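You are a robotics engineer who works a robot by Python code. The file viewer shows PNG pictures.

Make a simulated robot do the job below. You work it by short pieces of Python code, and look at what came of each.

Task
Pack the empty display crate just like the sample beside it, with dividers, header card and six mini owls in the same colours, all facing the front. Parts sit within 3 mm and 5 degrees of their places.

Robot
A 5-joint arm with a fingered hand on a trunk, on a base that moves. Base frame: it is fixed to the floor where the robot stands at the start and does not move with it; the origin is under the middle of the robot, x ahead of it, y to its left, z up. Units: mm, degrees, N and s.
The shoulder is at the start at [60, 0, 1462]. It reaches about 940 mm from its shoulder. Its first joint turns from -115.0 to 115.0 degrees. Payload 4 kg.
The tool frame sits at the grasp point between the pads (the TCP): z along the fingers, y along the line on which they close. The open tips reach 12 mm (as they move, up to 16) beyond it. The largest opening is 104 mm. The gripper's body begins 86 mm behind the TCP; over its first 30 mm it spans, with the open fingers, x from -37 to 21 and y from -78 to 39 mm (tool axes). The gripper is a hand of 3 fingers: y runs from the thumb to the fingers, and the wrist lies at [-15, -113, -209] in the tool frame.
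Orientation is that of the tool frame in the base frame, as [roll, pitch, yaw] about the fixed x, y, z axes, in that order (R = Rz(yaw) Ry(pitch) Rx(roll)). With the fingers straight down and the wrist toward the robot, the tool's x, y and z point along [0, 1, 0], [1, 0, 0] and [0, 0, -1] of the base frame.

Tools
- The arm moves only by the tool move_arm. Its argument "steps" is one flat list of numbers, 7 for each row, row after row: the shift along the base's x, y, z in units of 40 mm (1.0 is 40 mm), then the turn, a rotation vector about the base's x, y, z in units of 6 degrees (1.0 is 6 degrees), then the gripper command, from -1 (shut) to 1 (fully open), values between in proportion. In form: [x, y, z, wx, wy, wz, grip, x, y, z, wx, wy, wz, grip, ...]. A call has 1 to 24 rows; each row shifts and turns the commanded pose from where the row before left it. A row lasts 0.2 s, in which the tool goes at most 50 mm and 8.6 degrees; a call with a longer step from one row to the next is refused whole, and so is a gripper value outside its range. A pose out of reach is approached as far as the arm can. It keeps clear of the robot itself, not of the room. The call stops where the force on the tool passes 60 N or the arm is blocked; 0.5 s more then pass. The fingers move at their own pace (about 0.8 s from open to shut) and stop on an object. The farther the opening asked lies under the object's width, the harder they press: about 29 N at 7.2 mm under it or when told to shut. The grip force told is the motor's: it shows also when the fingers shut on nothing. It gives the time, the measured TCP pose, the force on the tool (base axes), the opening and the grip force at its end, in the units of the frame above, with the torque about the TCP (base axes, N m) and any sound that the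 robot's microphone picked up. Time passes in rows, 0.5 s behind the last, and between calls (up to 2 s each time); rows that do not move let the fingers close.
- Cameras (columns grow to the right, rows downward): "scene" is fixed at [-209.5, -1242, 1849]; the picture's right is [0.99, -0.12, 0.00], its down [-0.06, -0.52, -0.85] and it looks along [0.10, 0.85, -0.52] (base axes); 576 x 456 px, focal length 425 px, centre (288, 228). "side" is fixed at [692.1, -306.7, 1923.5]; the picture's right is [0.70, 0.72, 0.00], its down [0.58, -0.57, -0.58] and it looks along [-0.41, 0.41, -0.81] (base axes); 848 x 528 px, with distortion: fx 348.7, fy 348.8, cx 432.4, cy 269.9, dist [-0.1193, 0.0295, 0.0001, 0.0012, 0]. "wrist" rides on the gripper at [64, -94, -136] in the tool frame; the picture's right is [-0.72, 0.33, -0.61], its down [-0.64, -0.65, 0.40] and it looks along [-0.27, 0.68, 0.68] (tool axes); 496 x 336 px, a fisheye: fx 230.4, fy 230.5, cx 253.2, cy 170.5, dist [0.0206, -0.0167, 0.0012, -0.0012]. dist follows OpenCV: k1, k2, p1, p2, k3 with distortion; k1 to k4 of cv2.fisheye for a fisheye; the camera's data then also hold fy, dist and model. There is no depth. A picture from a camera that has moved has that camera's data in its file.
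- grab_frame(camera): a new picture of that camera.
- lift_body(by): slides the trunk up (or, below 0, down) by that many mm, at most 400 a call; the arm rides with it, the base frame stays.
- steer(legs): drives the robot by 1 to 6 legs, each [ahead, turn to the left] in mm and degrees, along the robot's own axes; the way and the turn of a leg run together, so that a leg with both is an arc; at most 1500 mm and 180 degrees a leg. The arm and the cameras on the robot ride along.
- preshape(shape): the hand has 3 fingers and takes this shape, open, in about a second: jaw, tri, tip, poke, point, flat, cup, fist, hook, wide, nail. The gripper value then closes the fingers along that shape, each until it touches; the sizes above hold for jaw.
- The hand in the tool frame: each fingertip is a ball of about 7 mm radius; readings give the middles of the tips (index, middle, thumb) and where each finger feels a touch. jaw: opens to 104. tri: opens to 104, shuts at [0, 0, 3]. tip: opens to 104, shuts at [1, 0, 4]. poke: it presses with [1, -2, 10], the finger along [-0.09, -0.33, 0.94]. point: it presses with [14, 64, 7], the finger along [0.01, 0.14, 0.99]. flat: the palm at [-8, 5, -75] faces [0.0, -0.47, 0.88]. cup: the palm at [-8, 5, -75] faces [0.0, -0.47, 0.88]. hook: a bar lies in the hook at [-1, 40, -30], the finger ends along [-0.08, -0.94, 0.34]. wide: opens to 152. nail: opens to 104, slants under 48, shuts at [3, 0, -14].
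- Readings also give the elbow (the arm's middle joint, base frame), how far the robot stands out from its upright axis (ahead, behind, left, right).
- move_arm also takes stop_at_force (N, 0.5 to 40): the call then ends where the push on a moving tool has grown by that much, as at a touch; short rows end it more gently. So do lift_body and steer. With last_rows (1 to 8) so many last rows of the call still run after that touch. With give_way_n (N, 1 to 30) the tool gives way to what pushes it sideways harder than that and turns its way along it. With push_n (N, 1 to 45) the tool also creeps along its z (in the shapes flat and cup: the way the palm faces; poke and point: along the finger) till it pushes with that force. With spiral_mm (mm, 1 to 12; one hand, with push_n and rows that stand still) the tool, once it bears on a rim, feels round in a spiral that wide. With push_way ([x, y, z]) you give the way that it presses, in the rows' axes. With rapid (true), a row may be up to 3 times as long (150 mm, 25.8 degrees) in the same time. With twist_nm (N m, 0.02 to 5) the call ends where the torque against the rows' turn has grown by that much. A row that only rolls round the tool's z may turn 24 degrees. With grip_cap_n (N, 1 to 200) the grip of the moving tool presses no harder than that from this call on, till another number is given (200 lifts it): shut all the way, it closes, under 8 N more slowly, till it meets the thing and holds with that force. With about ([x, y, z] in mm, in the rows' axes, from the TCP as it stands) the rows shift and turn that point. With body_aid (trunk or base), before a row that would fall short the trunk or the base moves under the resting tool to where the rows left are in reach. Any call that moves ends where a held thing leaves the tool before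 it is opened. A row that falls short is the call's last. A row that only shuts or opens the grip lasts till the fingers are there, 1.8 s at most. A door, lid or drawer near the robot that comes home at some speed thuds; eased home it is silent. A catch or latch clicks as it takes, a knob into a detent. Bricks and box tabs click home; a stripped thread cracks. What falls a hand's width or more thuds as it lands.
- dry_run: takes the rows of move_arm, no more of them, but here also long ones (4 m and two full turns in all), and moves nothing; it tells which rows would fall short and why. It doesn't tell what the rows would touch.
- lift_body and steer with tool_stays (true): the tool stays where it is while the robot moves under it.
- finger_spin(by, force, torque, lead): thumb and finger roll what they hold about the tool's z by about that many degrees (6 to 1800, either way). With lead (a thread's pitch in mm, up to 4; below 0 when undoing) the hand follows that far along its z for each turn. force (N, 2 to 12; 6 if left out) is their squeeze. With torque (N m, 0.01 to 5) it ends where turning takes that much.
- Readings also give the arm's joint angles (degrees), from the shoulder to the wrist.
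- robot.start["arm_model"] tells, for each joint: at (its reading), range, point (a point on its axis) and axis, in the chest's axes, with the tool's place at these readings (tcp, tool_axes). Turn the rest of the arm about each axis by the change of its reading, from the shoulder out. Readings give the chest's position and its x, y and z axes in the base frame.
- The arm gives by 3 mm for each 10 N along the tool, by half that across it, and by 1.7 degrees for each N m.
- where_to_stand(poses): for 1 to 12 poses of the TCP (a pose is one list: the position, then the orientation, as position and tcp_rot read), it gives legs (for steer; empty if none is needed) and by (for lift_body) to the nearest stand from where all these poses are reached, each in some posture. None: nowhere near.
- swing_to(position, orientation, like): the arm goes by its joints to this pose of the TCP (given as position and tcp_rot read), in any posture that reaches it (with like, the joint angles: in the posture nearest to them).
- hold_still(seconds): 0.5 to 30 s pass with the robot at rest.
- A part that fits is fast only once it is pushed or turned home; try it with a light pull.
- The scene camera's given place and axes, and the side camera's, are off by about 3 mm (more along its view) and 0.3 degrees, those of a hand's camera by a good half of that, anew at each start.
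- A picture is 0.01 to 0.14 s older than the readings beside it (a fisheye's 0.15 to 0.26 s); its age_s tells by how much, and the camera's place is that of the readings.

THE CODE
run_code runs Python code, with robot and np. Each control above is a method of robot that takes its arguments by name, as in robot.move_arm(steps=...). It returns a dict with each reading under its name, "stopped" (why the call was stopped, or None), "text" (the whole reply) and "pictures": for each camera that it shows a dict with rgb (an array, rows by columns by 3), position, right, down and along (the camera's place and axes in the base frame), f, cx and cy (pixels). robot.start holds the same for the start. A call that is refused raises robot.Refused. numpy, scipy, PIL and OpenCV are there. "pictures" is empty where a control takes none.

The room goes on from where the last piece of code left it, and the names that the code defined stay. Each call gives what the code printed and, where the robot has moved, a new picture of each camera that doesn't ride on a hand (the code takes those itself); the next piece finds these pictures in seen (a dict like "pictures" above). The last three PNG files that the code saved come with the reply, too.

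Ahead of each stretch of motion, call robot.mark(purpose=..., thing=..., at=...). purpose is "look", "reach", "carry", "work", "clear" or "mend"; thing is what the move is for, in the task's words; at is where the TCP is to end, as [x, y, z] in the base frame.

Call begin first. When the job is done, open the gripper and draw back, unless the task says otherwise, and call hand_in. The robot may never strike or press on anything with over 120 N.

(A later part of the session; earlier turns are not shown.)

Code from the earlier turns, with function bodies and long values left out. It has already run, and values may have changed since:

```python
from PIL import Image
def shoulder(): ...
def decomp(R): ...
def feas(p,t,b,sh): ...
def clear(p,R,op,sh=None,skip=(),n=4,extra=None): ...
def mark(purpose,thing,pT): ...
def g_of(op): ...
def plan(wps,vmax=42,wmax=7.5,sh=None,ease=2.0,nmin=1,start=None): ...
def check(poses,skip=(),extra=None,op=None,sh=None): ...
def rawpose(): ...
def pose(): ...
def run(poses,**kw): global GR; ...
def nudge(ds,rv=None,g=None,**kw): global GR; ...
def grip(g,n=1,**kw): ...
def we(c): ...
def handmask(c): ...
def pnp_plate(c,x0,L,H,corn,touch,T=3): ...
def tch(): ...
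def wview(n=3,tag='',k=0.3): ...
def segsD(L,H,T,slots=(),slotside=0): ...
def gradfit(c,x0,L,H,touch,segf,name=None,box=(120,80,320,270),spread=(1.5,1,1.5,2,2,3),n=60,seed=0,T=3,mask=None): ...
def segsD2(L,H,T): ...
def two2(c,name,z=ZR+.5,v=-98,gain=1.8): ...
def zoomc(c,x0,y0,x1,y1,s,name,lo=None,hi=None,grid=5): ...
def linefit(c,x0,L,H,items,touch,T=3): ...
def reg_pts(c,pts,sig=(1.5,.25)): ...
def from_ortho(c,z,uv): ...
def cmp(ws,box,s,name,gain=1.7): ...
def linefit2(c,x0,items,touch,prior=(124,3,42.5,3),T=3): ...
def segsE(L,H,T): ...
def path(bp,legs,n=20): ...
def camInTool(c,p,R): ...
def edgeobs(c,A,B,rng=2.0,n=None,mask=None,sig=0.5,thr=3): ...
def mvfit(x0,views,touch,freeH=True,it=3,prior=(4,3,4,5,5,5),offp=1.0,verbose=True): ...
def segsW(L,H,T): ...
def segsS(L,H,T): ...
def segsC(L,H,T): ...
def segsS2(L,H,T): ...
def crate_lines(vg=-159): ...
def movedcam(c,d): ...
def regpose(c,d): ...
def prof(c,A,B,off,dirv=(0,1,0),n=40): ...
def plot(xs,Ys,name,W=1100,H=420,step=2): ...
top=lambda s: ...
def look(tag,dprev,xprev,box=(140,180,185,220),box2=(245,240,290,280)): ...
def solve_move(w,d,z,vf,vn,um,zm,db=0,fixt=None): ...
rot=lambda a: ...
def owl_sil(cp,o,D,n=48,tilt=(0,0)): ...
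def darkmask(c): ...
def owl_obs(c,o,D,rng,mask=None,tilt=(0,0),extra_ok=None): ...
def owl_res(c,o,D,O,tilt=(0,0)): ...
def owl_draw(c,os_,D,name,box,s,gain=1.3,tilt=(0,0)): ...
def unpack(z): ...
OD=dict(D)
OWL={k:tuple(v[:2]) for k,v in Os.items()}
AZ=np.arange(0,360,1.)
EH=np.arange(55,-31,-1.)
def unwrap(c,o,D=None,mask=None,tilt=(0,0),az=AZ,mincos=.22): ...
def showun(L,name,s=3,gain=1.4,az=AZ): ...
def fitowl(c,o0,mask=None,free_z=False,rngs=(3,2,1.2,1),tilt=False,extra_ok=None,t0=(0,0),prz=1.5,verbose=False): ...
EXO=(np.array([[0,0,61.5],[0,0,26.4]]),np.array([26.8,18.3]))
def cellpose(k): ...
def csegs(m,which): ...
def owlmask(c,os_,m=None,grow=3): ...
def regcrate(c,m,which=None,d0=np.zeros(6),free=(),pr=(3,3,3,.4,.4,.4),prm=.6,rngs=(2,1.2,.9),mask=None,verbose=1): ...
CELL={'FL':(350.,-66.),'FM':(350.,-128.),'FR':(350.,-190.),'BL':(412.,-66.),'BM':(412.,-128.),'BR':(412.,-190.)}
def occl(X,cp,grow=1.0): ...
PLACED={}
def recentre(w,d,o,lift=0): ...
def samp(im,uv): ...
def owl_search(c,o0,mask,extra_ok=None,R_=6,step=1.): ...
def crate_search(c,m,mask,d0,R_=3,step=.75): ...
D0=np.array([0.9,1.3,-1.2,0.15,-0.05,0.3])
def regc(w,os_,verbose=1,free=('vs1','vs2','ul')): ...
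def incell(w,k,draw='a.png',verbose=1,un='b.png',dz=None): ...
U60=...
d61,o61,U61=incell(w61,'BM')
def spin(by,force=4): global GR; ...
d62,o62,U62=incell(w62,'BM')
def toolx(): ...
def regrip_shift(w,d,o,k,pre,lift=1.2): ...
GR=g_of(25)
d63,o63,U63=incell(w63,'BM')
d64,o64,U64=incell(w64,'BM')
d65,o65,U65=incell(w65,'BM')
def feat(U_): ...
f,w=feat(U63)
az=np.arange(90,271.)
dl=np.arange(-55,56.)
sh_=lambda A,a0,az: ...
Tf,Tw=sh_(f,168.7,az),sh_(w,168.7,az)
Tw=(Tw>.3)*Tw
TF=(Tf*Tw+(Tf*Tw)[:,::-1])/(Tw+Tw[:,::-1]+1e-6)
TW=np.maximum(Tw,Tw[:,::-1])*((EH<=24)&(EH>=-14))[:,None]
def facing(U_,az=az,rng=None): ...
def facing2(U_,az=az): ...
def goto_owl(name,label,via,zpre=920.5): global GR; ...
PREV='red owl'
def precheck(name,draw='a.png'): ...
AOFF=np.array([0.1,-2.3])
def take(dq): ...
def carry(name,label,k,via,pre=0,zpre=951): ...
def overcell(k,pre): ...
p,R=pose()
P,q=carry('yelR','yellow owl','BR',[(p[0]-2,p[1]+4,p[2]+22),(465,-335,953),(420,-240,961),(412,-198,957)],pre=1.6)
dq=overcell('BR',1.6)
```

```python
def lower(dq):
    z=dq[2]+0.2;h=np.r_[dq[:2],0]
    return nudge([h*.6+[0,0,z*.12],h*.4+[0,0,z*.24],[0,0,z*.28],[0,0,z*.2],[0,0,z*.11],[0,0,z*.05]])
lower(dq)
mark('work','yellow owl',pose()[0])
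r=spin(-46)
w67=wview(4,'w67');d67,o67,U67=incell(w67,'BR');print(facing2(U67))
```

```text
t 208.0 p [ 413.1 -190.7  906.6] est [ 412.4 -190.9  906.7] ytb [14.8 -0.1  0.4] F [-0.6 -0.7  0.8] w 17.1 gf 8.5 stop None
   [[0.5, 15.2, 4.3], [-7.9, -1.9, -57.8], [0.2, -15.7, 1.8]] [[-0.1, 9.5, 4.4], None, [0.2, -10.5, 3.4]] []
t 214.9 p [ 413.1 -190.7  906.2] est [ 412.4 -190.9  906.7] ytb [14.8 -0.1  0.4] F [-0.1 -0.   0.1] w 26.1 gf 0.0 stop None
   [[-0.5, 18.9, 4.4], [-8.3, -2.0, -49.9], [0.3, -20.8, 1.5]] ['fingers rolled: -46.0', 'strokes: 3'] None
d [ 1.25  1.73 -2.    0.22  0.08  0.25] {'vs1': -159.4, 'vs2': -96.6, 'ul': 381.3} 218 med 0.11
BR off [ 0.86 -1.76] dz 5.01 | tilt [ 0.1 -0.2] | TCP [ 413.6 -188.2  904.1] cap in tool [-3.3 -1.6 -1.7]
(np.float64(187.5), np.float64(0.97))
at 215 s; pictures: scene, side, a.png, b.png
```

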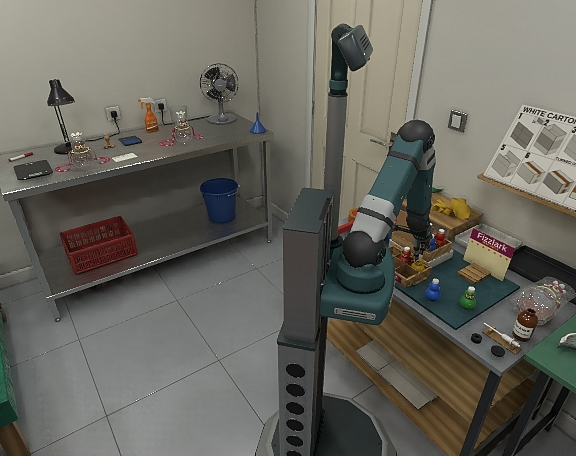

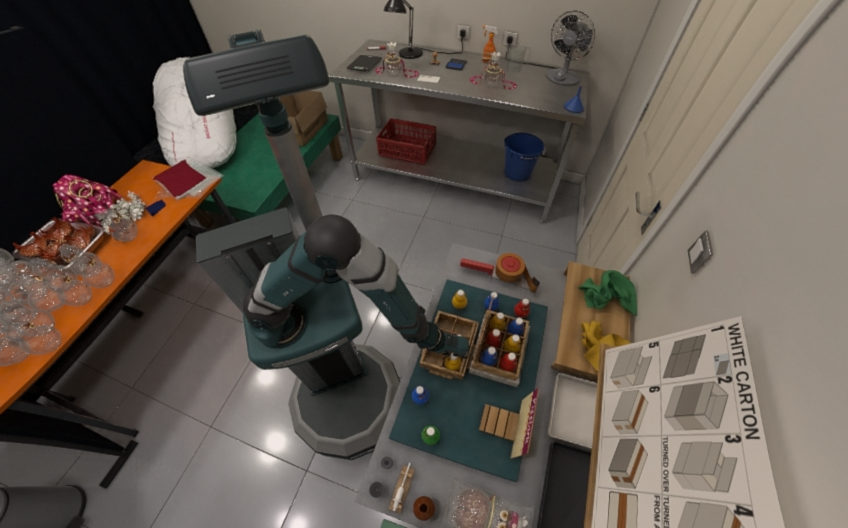

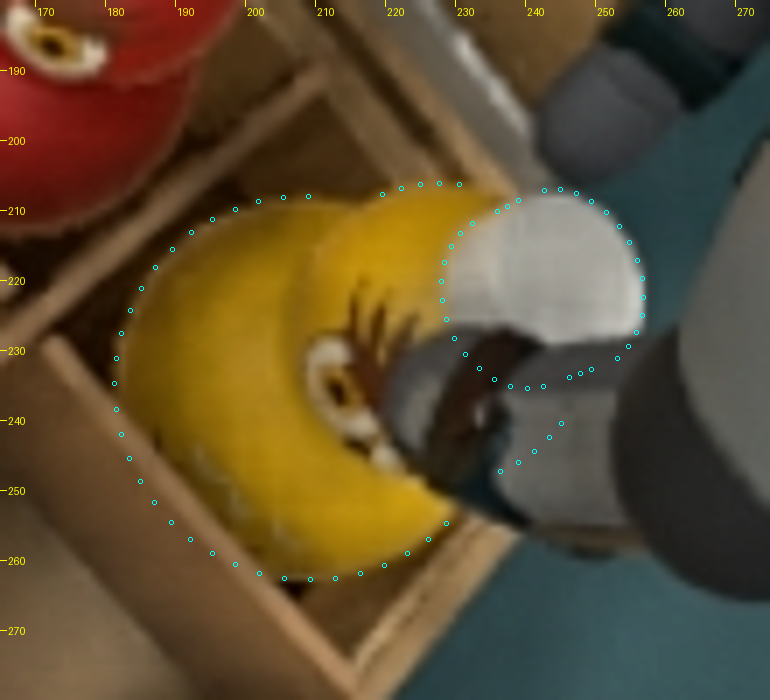

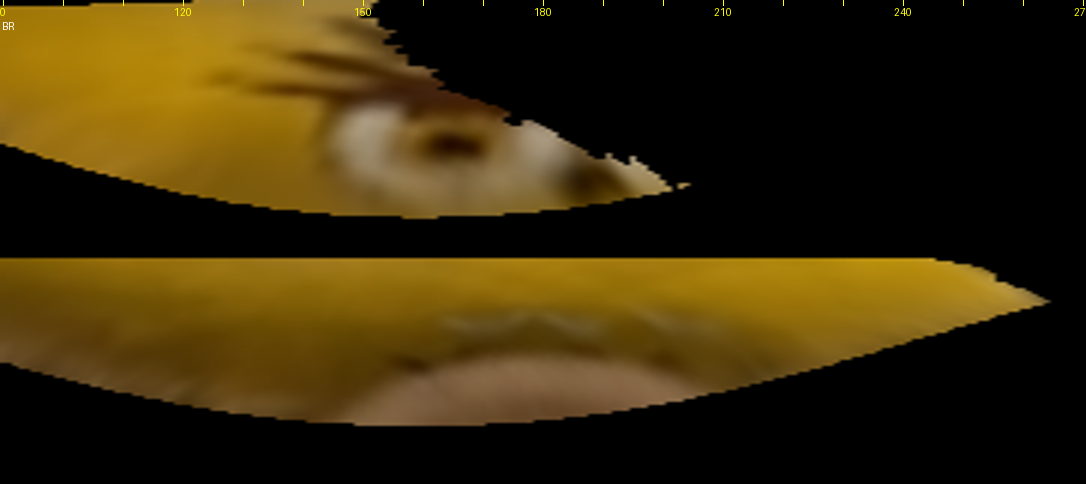

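```python
dq=recentre(w67,d67,o67);print(dq)
r=nudge([dq*[1,1,.8]],g=g_of(26))
r=spin(7.5)
w68=wview(4,'w68');d68,o68,U68=incell(w68,'BR');print(facing2(U68))
```

```text
[ 0.21061132 -3.46836697  1.67592043]
t 215.6 p [ 412.8 -193.   907.5] est [ 412.6 -194.1  907.7] ytb [14.8 -0.   0.2] F [-0.3 -0.2 -0.7] w 24.9 gf 0.0 stop None
   [[-0.1, 20.4, 3.8], [-9.3, -4.3, -46.9], [0.2, -20.4, 3.1]] None []
t 220.6 p [ 412.9 -193.   907.6] est [ 412.6 -194.1  907.7] ytb [14.8 -0.   0.2] F [-0.5 -0.2  0.2] w 22.4 gf 0.1 stop None
   [[4.9, 19.8, 4.1], [-8.4, -3.4, -46.9], [-4.7, -17.1, 3.5]] ['fingers rolled: 10.0', 'strokes: 1'] None
d [ 1.54  2.29 -1.37  0.03  0.08  0.38] {'vs1': -159.3, 'vs2': -96.5, 'ul': 381.3} 222 med 0.1
BR off [ 0.36 -0.42] dz 5.46 | tilt [ 0.4 -0.1] | TCP [ 414.2 -190.8  906.2] cap in tool [ 0.8 -1.6 -0.1]
(np.float64(182.25), np.float64(0.95))
at 221 s; pictures: scene, side, a.png, b.png
```

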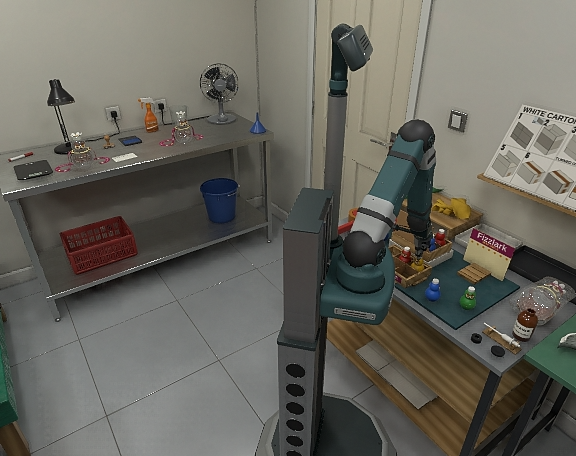

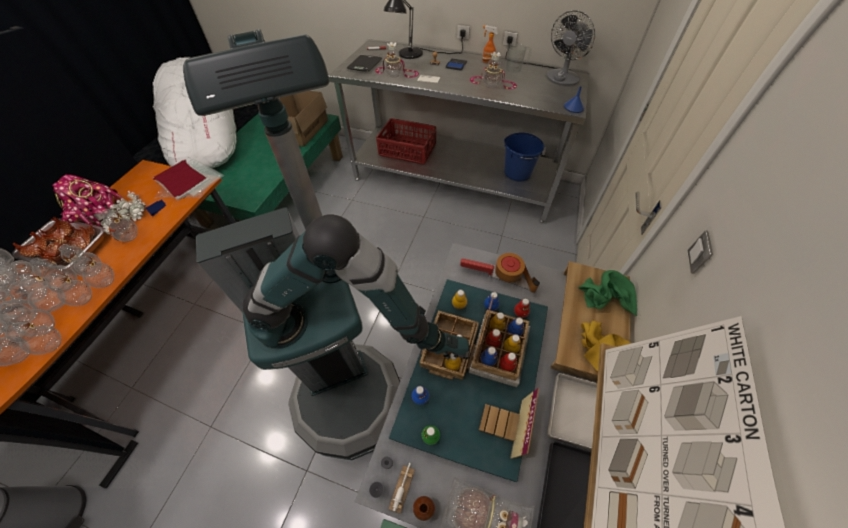

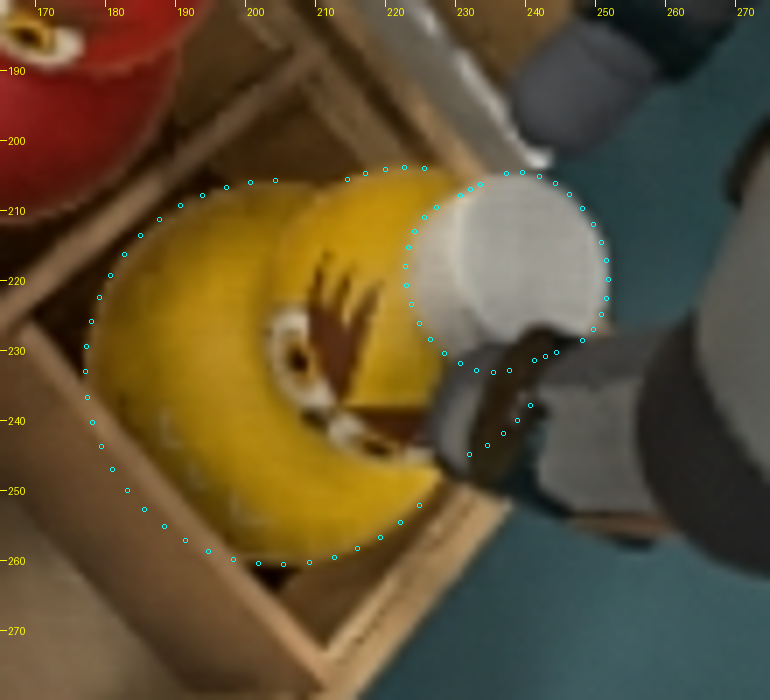

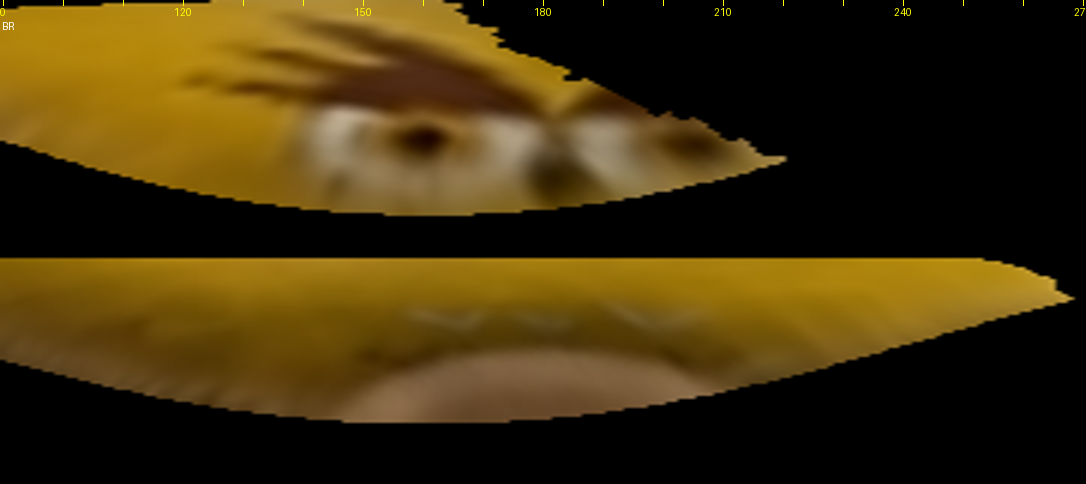

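```python
PLACED['BR']=o68;OWL['BR']=tuple(o68[:2]);PREV='yellow owl'
P=goto_owl('blueL','blue owl',[(402,-160,940),(398,-40,945),(420,45,945),(476,62,932)])
print([np.round(q[0]) for q in P]);p=np.r_[OWL['blueL'],901];print(clear(p,feas(p,0,0,shoulder())[0],30,shoulder(),skip=('blueL',)))
```

```text
10 rows; clearance [(11.5, 'blueL', 'tip', 9), (19.3, 'shdr', 'finger', 0), (21.7, 'BM', 'tip', 0), (34.1, 'yelL', 'ttip', 5), (34.5, 'BR', 'tip', 0), (41.9, 'sample', 'ttip', 9)] wrist dist 544
[array([ 413., -194.,  908.]), array([ 412., -194.,  915.]), array([ 408., -186.,  932.]), array([ 401., -153.,  941.]), array([ 400., -117.,  943.]), array([398., -82., 944.]), array([398., -46., 945.]), array([401., -11., 945.]), array([409.,  23., 945.]), array([429.,  51., 944.]), array([463.,  60., 937.]), array([480.,  62., 927.]), array([483.,  61., 920.])]
[(16.2, 'shdr', 'wrist'), (36.8, 'sample', 'ttip'), (51.4, 'redL', 'finger'), (57.1, 'sowls', 'thumb')]
at 221 s; pictures: none, as the robot has not moved
```

```python
mark('reach','blue owl',np.r_[OWL['blueL'],901])
r=run(P+[P[-1]])
w69,dq=precheck('blueL');print(dq)
Image.fromarray(np.clip(w69['f32']*1.3,0,255).astype(np.uint8)).resize((1240,840),Image.BICUBIC).save('b.png')
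```

```text
t 223.8 p [481.7  62.7 919.1] est [482.9  61.6 920.2] ytb [35.1 -0.2 -0.3] F [-0.2  0.2 -0.6] w 32.9 gf 0.0 stop None
   [[-0.3, 25.1, 4.0], [-8.4, -3.4, -46.9], [0.5, -25.7, 3.2]] None []
owl [483.15  61.73   0.94  -0.     0.  ] 58 0.13
cap in tool [-0.3  0.2 18.4]
facing (np.float64(144.75), np.float64(0.9))
[  0.98114191   0.10971589 -18.71849028]
at 224 s; pictures: scene, side, a.png, b.png
```

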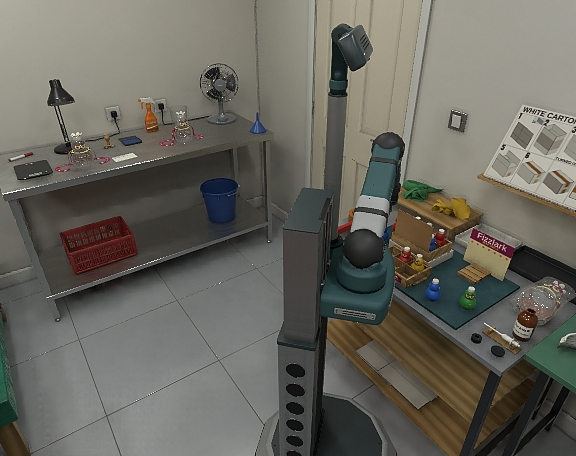

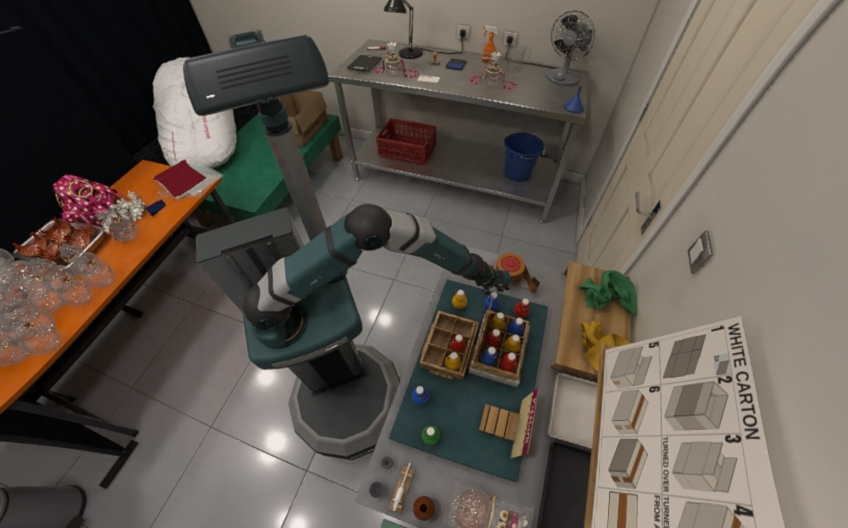

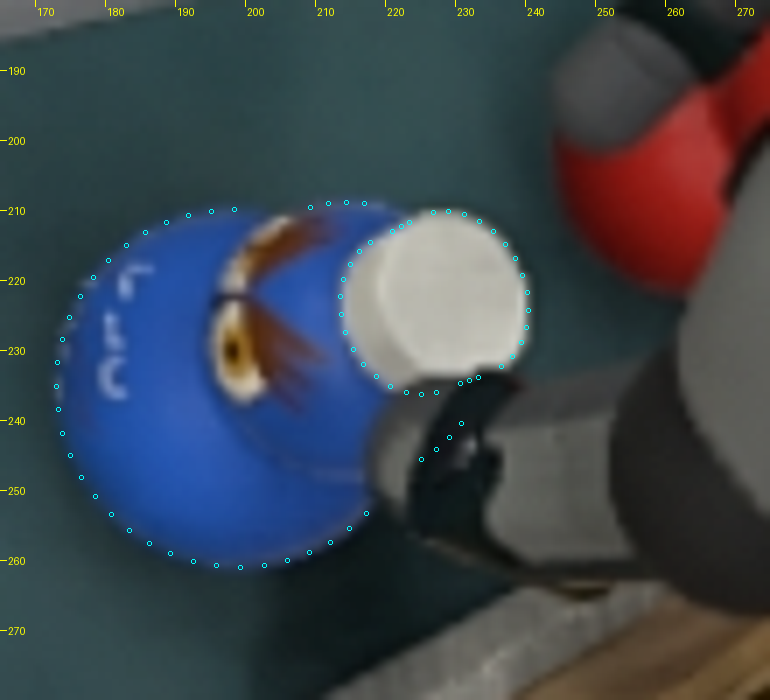

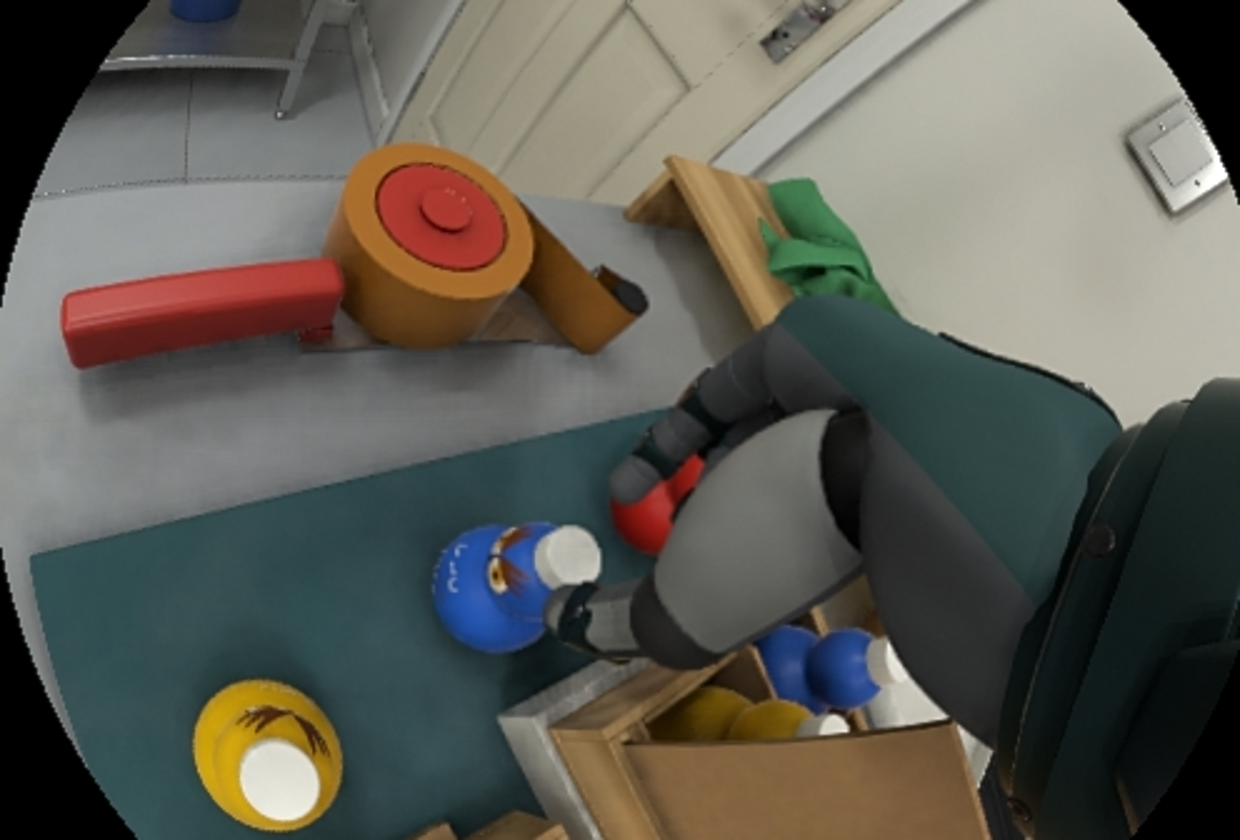

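```python
dq=dq+0.6*toolx()*-1   # keep the cap a little to the side that the rolling will leave
take(dq)
p,R=pose()
P,q=carry('blueL','blue owl','BL',[(p[0]-2,p[1]+1,p[2]+25),(452,55,962),(418,10,970),(410,-50,961)],pre=1.6)
mark('carry','blue owl',np.r_[q,908])
r=run(P+[P[-1]])
dq=overcell('BL',1.6);print(dq)
```

```text
t 224.8 p [485.6  59.6 902.1] est [484.5  61.  901.6] ytb [35.1 -0.1 -0.2] F [-0.8  1.  -0.3] w 26.0 gf 0.1 stop None
   [[0.3, 15.7, 3.0], [-8.7, -4.0, -48.7], [-0.5, -17.4, 2.2]] [[1.7, 10.3, 3.1], None, [2.0, -9.9, 1.8]] []
t 226.2 p [485.6  59.8 902.3] est [484.8  60.7 901.8] ytb [35.1 -0.1 -0.2] F [ 0.7 -0.6  0.1] w 18.3 gf 8.1 stop None
   [[0.2, 13.7, 4.0], [-8.5, -4.1, -53.4], [0.1, -15.9, 2.4]] [[1.1, 9.7, 3.7], None, [0.8, -9.4, 2.3]] ['mean force: [0.02, -0.07, 0.57]']
9 rows; clearance [(14.0, 'shdr', 'finger', 8), (14.2, 's2in', 'held', 8), (14.8, 'longin', 'held', 8), (15.2, 'yelL', 'held', 4), (16.9, 'BM', 'held', 8), (21.2, 'crL', 'held', 7)] wrist dist 544
t 229.0 p [411.  -65.6 949. ] est [411.3 -66.6 950.5] ytb [28.3 -0.   0.1] F [ 0.3 -0.3 -0.3] w 19.2 gf 8.7 stop None
   [[0.9, 14.5, 2.9], [-8.6, -2.0, -59.1], [-0.2, -15.5, 1.8]] [[2.2, 10.0, 3.7], None, [0.6, -10.1, 2.4]] []
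d [ 0.38  2.31 -1.11  0.24  0.06  0.24] {'vs1': -159.3, 'vs2': -96.2, 'ul': 381.3} 110 med 0.08
off [-3.82  5.4 ] dz 49.8 tilt [0.7 0.9] cap in tool [ 4.  -1.  -1.2] facing (np.float64(138.75), np.float64(0.9))
[  3.05478594  -3.98735377 -43.88851992]
at 229 s; pictures: scene, side, a.png
```

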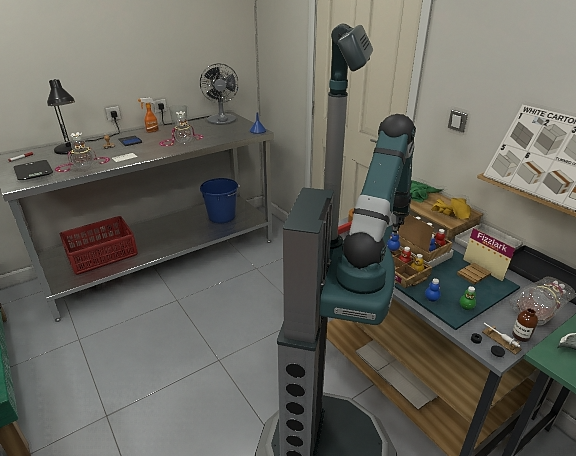

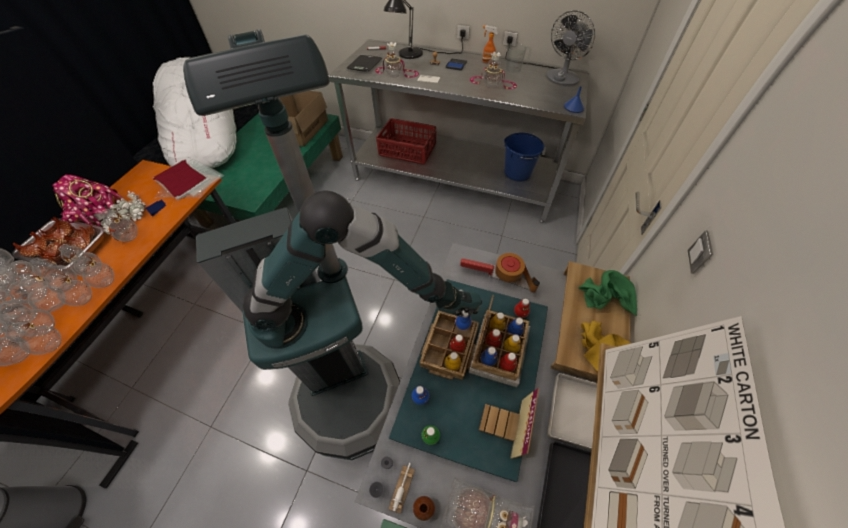

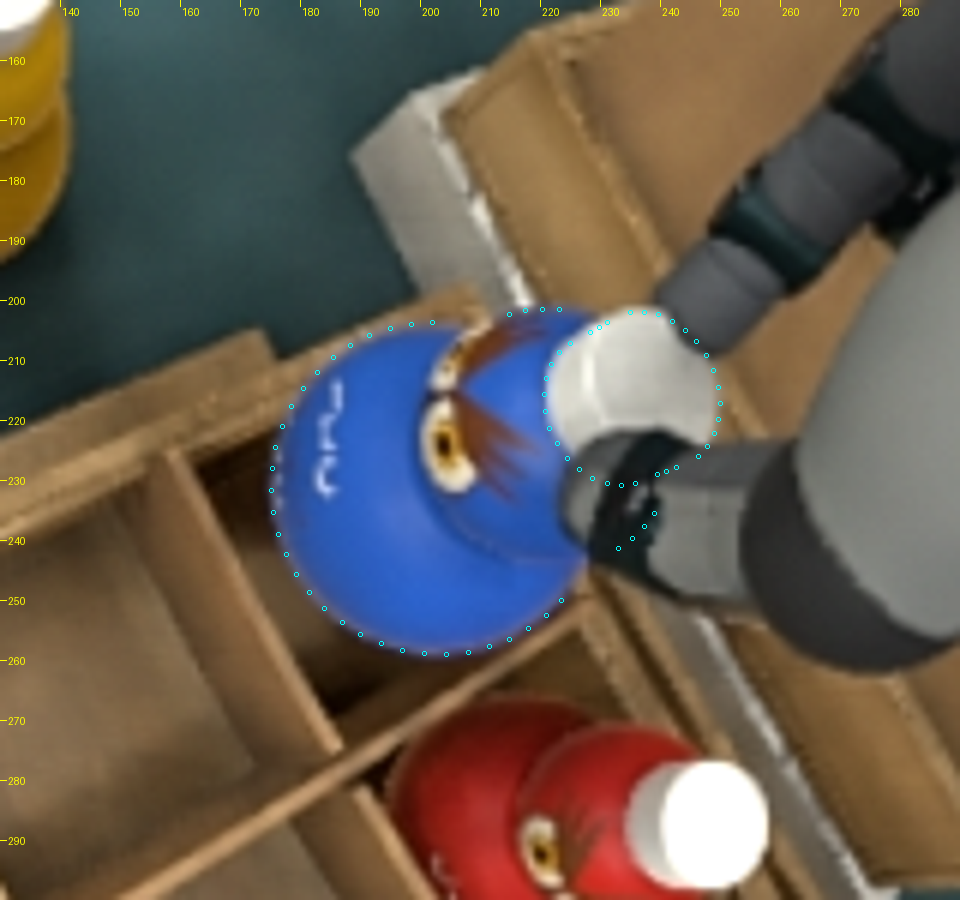

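```python
lower(dq+np.r_[0.2*toolx()[:2],0])
r=nudge([[0,0,0],2.6*toolx()+[0,0,.6]],g=g_of(26))
w70=wview(4,'w70');d70,o70,U70=incell(w70,'BL');print(facing2(U70))
```

```text
t 230.5 p [414.3 -71.1 907.6] est [414.3 -70.5 907.1] ytb [27.9 -0.   0.1] F [-0.1 -0.5  0.9] w 17.4 gf 8.5 stop None
   [[1.2, 14.0, 3.9], [-8.6, -2.0, -59.1], [0.7, -14.6, 2.2]] [[2.0, 10.1, 4.4], None, [1.8, -9.7, 3.9]] []
t 232.0 p [413.7 -68.4 907.7] est [413.2 -68.3 907.7] ytb [27.9 -0.1  0.1] F [ 0.2 -0.7 -0.2] w 25.4 gf 0.1 stop None
   [[0.1, 19.3, 4.0], [-8.3, -2.9, -49.7], [0.4, -20.8, 2.3]] None []
d [ 0.59  2.95 -1.25  0.15  0.2   0.13] {'vs1': -159.2, 'vs2': -96.4, 'ul': 381.2} 79 med 0.17
BL off [-0.01  2.84] dz 6.15 | tilt [ 0.9 -0.3] | TCP [413.6 -64.9 905.9] cap in tool [ 2.1 -0.4 -1. ]
(np.float64(137.25), np.float64(0.92))
at 232 s; pictures: scene, side, a.png, b.png
```

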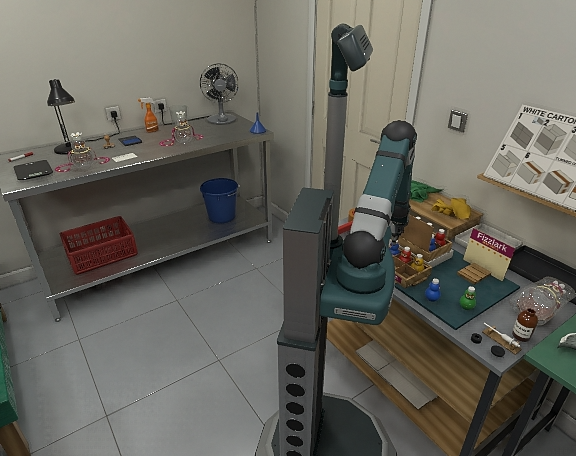

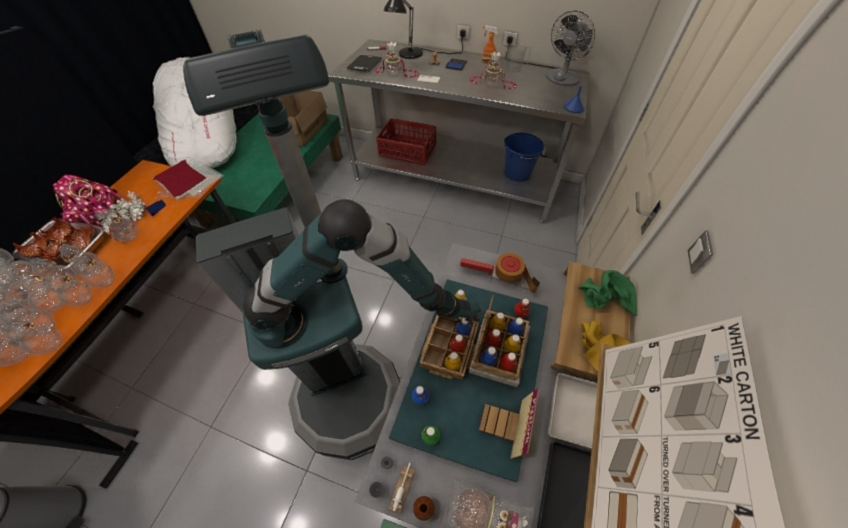

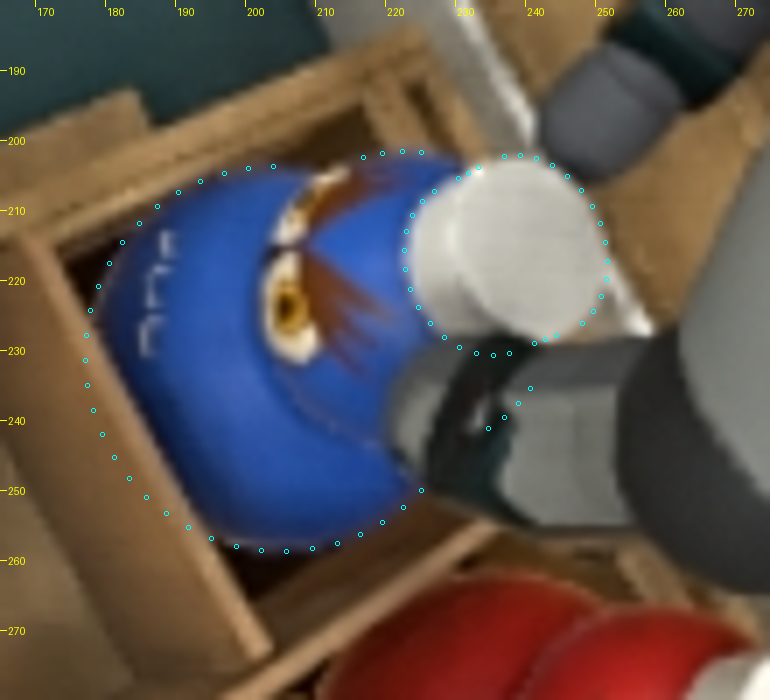

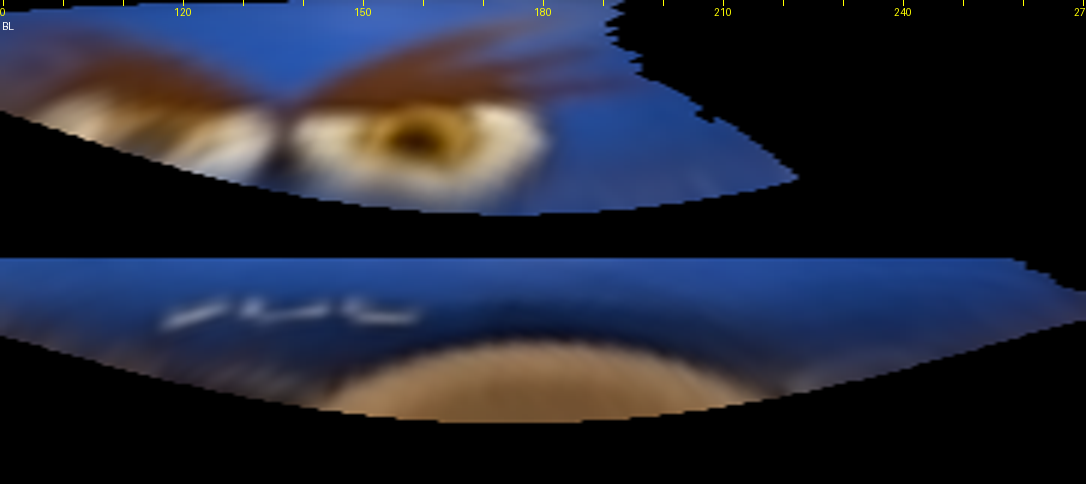

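```python
mark('work','blue owl',pose()[0])
r=spin(-30)
w71=wview(4,'w71');d71,o71,U71=incell(w71,'BL');print(facing2(U71))
```

```text
t 240.9 p [413.6 -68.4 907.7] est [413.5 -68.4 907.6] ytb [27.9 -0.1  0.1] F [-0.  -0.7 -0.2] w 22.3 gf 0.1 stop None
   [[0.0, 19.0, 4.0], [-9.5, -2.5, -47.3], [0.0, -19.6, 3.2]] ['fingers rolled: -31.0', 'strokes: 3'] None
d [ 0.4   2.97 -1.26  0.18  0.19  0.21] {'vs1': -159.2, 'vs2': -96.3, 'ul': 381.1} 76 med 0.15
BL off [0.71 0.07] dz 5.3 | tilt [0.5 0.1] | TCP [413.6 -64.7 905.9] cap in tool [-0.7 -1.1 -0.2]
(np.float64(179.5), np.float64(0.91))
at 241 s; pictures: scene, side, a.png, b.png
```

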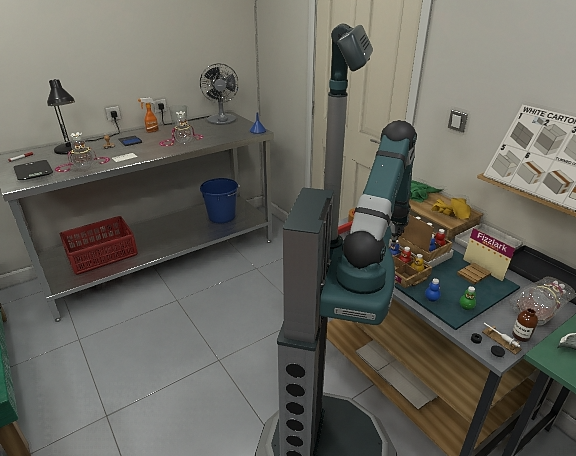

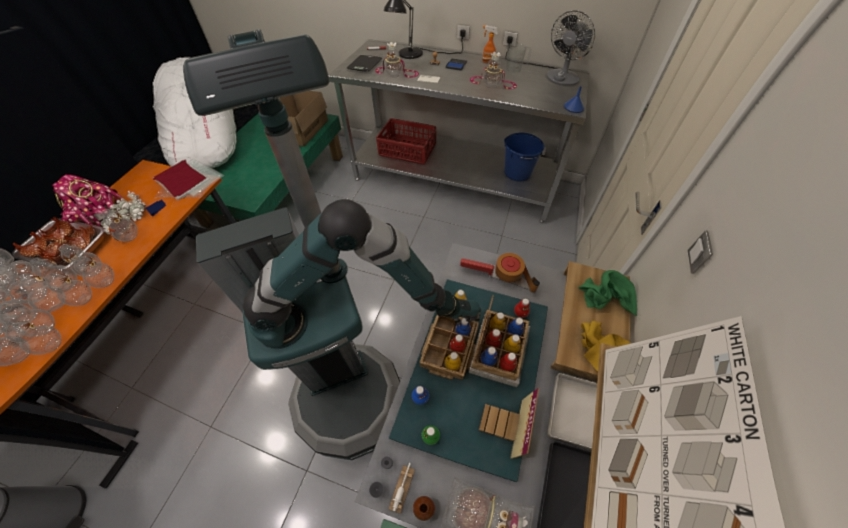

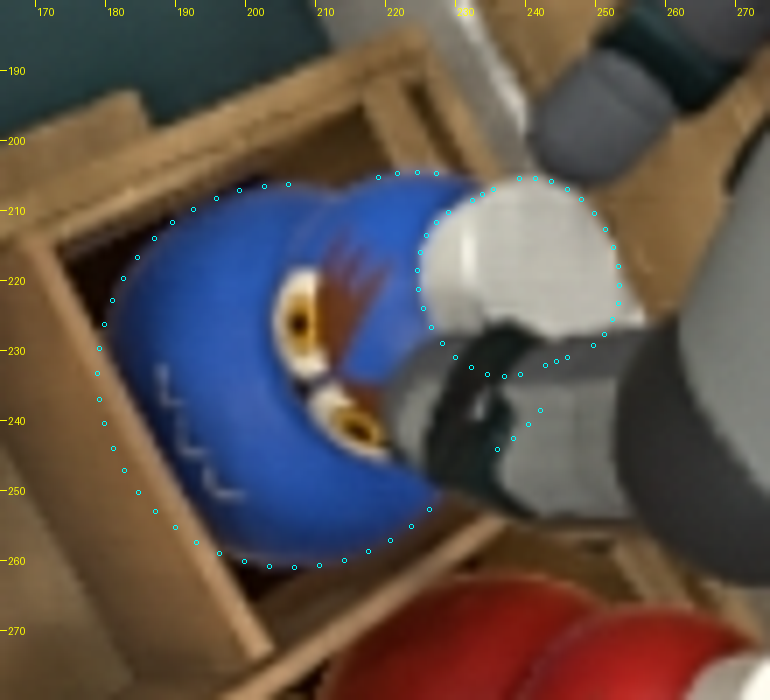

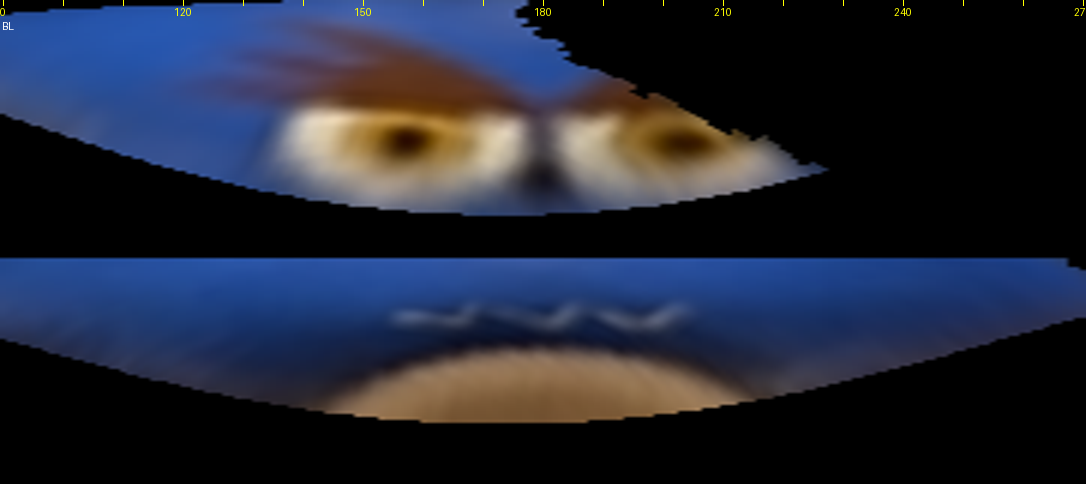

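```python
PLACED['BL']=o71;OWL['BL']=tuple(o71[:2]);PREV='blue owl'
c=we(w69);z=fitowl(c,owl_search(c,np.r_[OWL['yelL'],.6],darkmask(w69),R_=3),darkmask(w69),free_z=True,verbose=True,rngs=(1.5,1.1,1))
azx=np.arange(-90,200.);Uy=unwrap(c,z[:3],az=azx);showun([('yelL',Uy)],'b.png',s=4,az=azx)
P=goto_owl('yelL','yellow owl',[(400,-35,938),(375,25,932)])
mark('reach','yellow owl',np.r_[OWL['yelL'],901])
r=run(P+[P[-1]])
w72,dq=precheck('yelL');print(dq)
```

```text
owl [ 3.7105e+02  3.4720e+01  3.0000e-01 -0.0000e+00 -0.0000e+00] 65 0.18
4 rows; clearance [(11.5, 'yelL', 'tip', 3), (27.4, 'shdr', 'finger', 0), (39.1, 'BL', 'tip', 0), (54.4, 'sowls', 'finger', 0), (56.2, 'sample', 'tip', 0), (73.7, 'longin', 'ttip', 1)] wrist dist 440
t 242.9 p [369.6  33.4 919.4] est [370.3  34.3 920.2] ytb [39.8  0.1 -0.2] F [-0.5  0.1  0.2] w 35.3 gf 0.0 stop None
   [[-0.3, 25.1, 4.0], [-8.5, -4.2, -46.9], [-0.5, -25.7, 3.0]] None []
owl [ 3.7011e+02  3.6930e+01 -2.4000e-01 -0.0000e+00 -0.0000e+00] 62 0.12
cap in tool [ 2.4  2.  19.4]
facing (np.float64(238.25), np.float64(0.4))
[  0.66989083   3.35146591 -19.71645189]
at 243 s; pictures: scene, side, b.png, a.png
```

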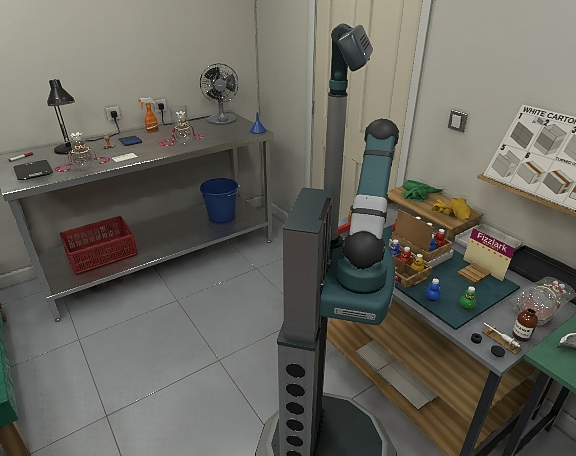

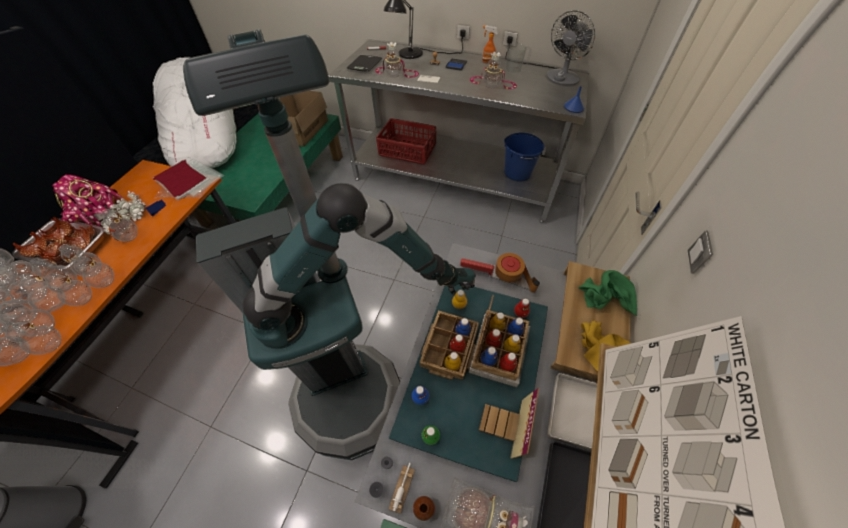

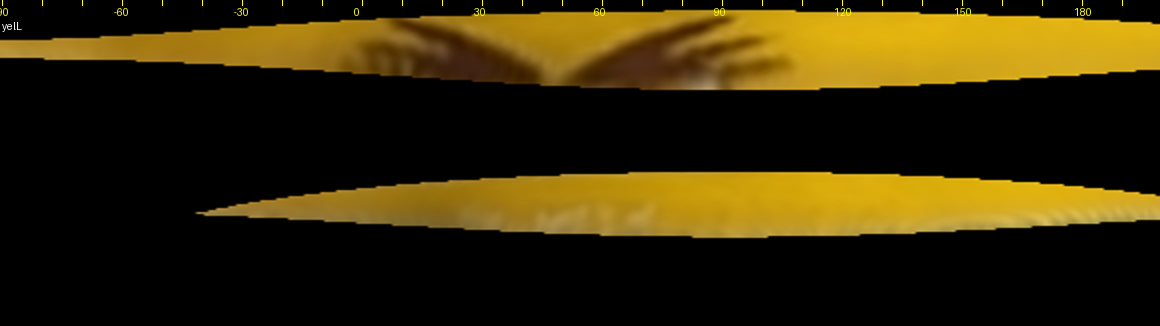

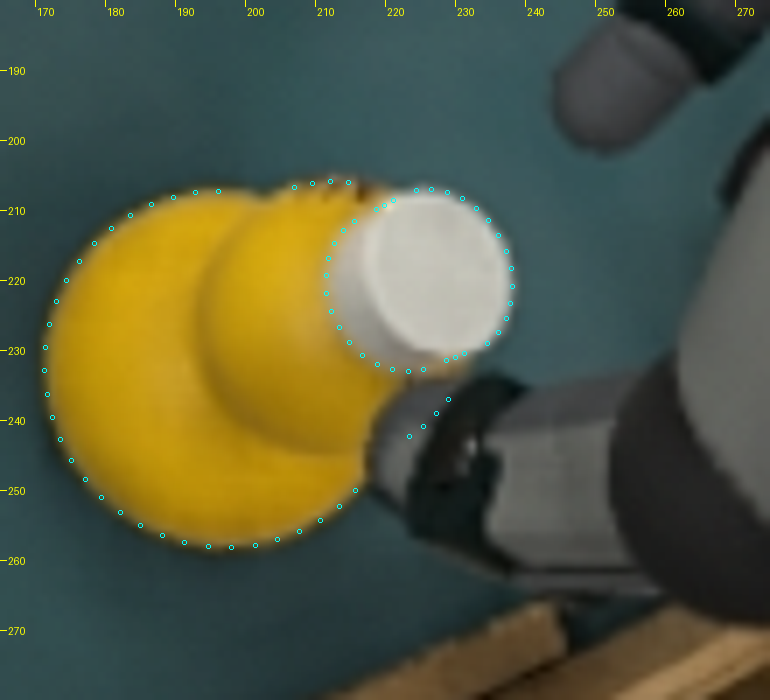

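```python
def take(dq,name,want=0.2):
    nudge([dq*[.6,.6,.42],dq*[.4,.4,.4],dq*[0,0,.18]],g=[g_of(35),g_of(33),g_of(30)])
    w=wview(3,name);c=we(w);m=darkmask(w);p,R=pose()
    o=owl_search(c,np.array([p[0],p[1],p[2]+.3-OD['zt']]),m,R_=4);z=fitowl(c,o,m,free_z=True,rngs=(1.5,1.1,1),prz=.6)
    e=R.T@(np.r_[z[:2],OD['zt']+z[2]]-p);print('cap in tool',e.round(1))
    if abs(e[0]-want)>2.0 or abs(e[1]+.7)>2.5: nudge([R@np.array([e[0]-want,e[1]+.7,0])*.8],g=g_of(27))
    r=grip(-1,1,grip_cap_n=8.5);assert 14<r['gripper_width']<21,r['gripper_width']
take(dq-1.0*toolx(),'yelL',want=1.2)
p,R=pose();yaw0=decomp(R)[0]
P,q=carry('yelL','yellow owl','FM',[(p[0]-2,p[1]-1,p[2]+25),(355,5,962),(345,-60,966),(348,-118,958)],pre=2.0)
mark('carry','yellow owl',np.r_[q,908])
r=run(P+[P[-1]])
dq=overcell('FM',2.0);print(dq,49+decomp(pose()[1])[0]-yaw0)
```

```text
t 244.0 p [370.9  36.  901.4] est [371.3  36.4 900.5] ytb [39.9 -0.  -0.2] F [-0.4 -0.  -1.2] w 30.7 gf 0.2 stop None
   [[0.7, 21.5, 3.7], [-9.0, -4.4, -48.4], [-0.2, -22.5, 2.0]] None []
cap in tool [-0.5 -0.8 -0.4]
t 245.1 p [370.9  36.  901.4] est [371.   36.5 901.1] ytb [39.9 -0.  -0.2] F [0.1 0.4 0.3] w 19.5 gf 8.6 stop None
   [[-0.6, 15.3, 4.4], [-8.9, -4.0, -48.9], [0.3, -16.3, 2.0]] [[-0.9, 10.5, 3.3], None, [0.3, -10.4, 3.2]] ['mean force: [0.2, 0.07, 0.17]']
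9 rows; clearance [(14.2, 's2in', 'held', 6), (14.9, 's1in', 'held', 8), (15.8, 'longin', 'held', 8), (17.2, 'BM', 'held', 8), (21.4, 'crF', 'held', 8), (23.2, 'mat', 'held', 0)] wrist dist 440
t 247.6 p [ 349.5 -127.   950.8] est [ 349.3 -128.1  951. ] ytb [25.3 -0.   0.3] F [-0.3  0.4  0.3] w 20.0 gf 8.2 stop None
   [[0.6, 15.4, 2.8], [-7.9, -3.1, -58.8], [0.3, -16.3, 2.0]] [[0.9, 10.2, 3.6], None, [-0.7, -10.2, 3.2]] []
d [-0.75  3.71 -2.17  0.12 -0.1   0.26] {'vs1': -159.2, 'vs2': -96.7, 'ul': 380.7} 123 med 0.11
off [-2.96  4.54] dz 50.2 tilt [1.5 0. ] cap in tool [ 0.2 -0.3 -1.8] facing (np.float64(219.25), np.float64(0.45))
[  2.11332488  -2.73218845 -44.2999895 ] 34.20508002598377
at 248 s; pictures: scene, side, a.png
```

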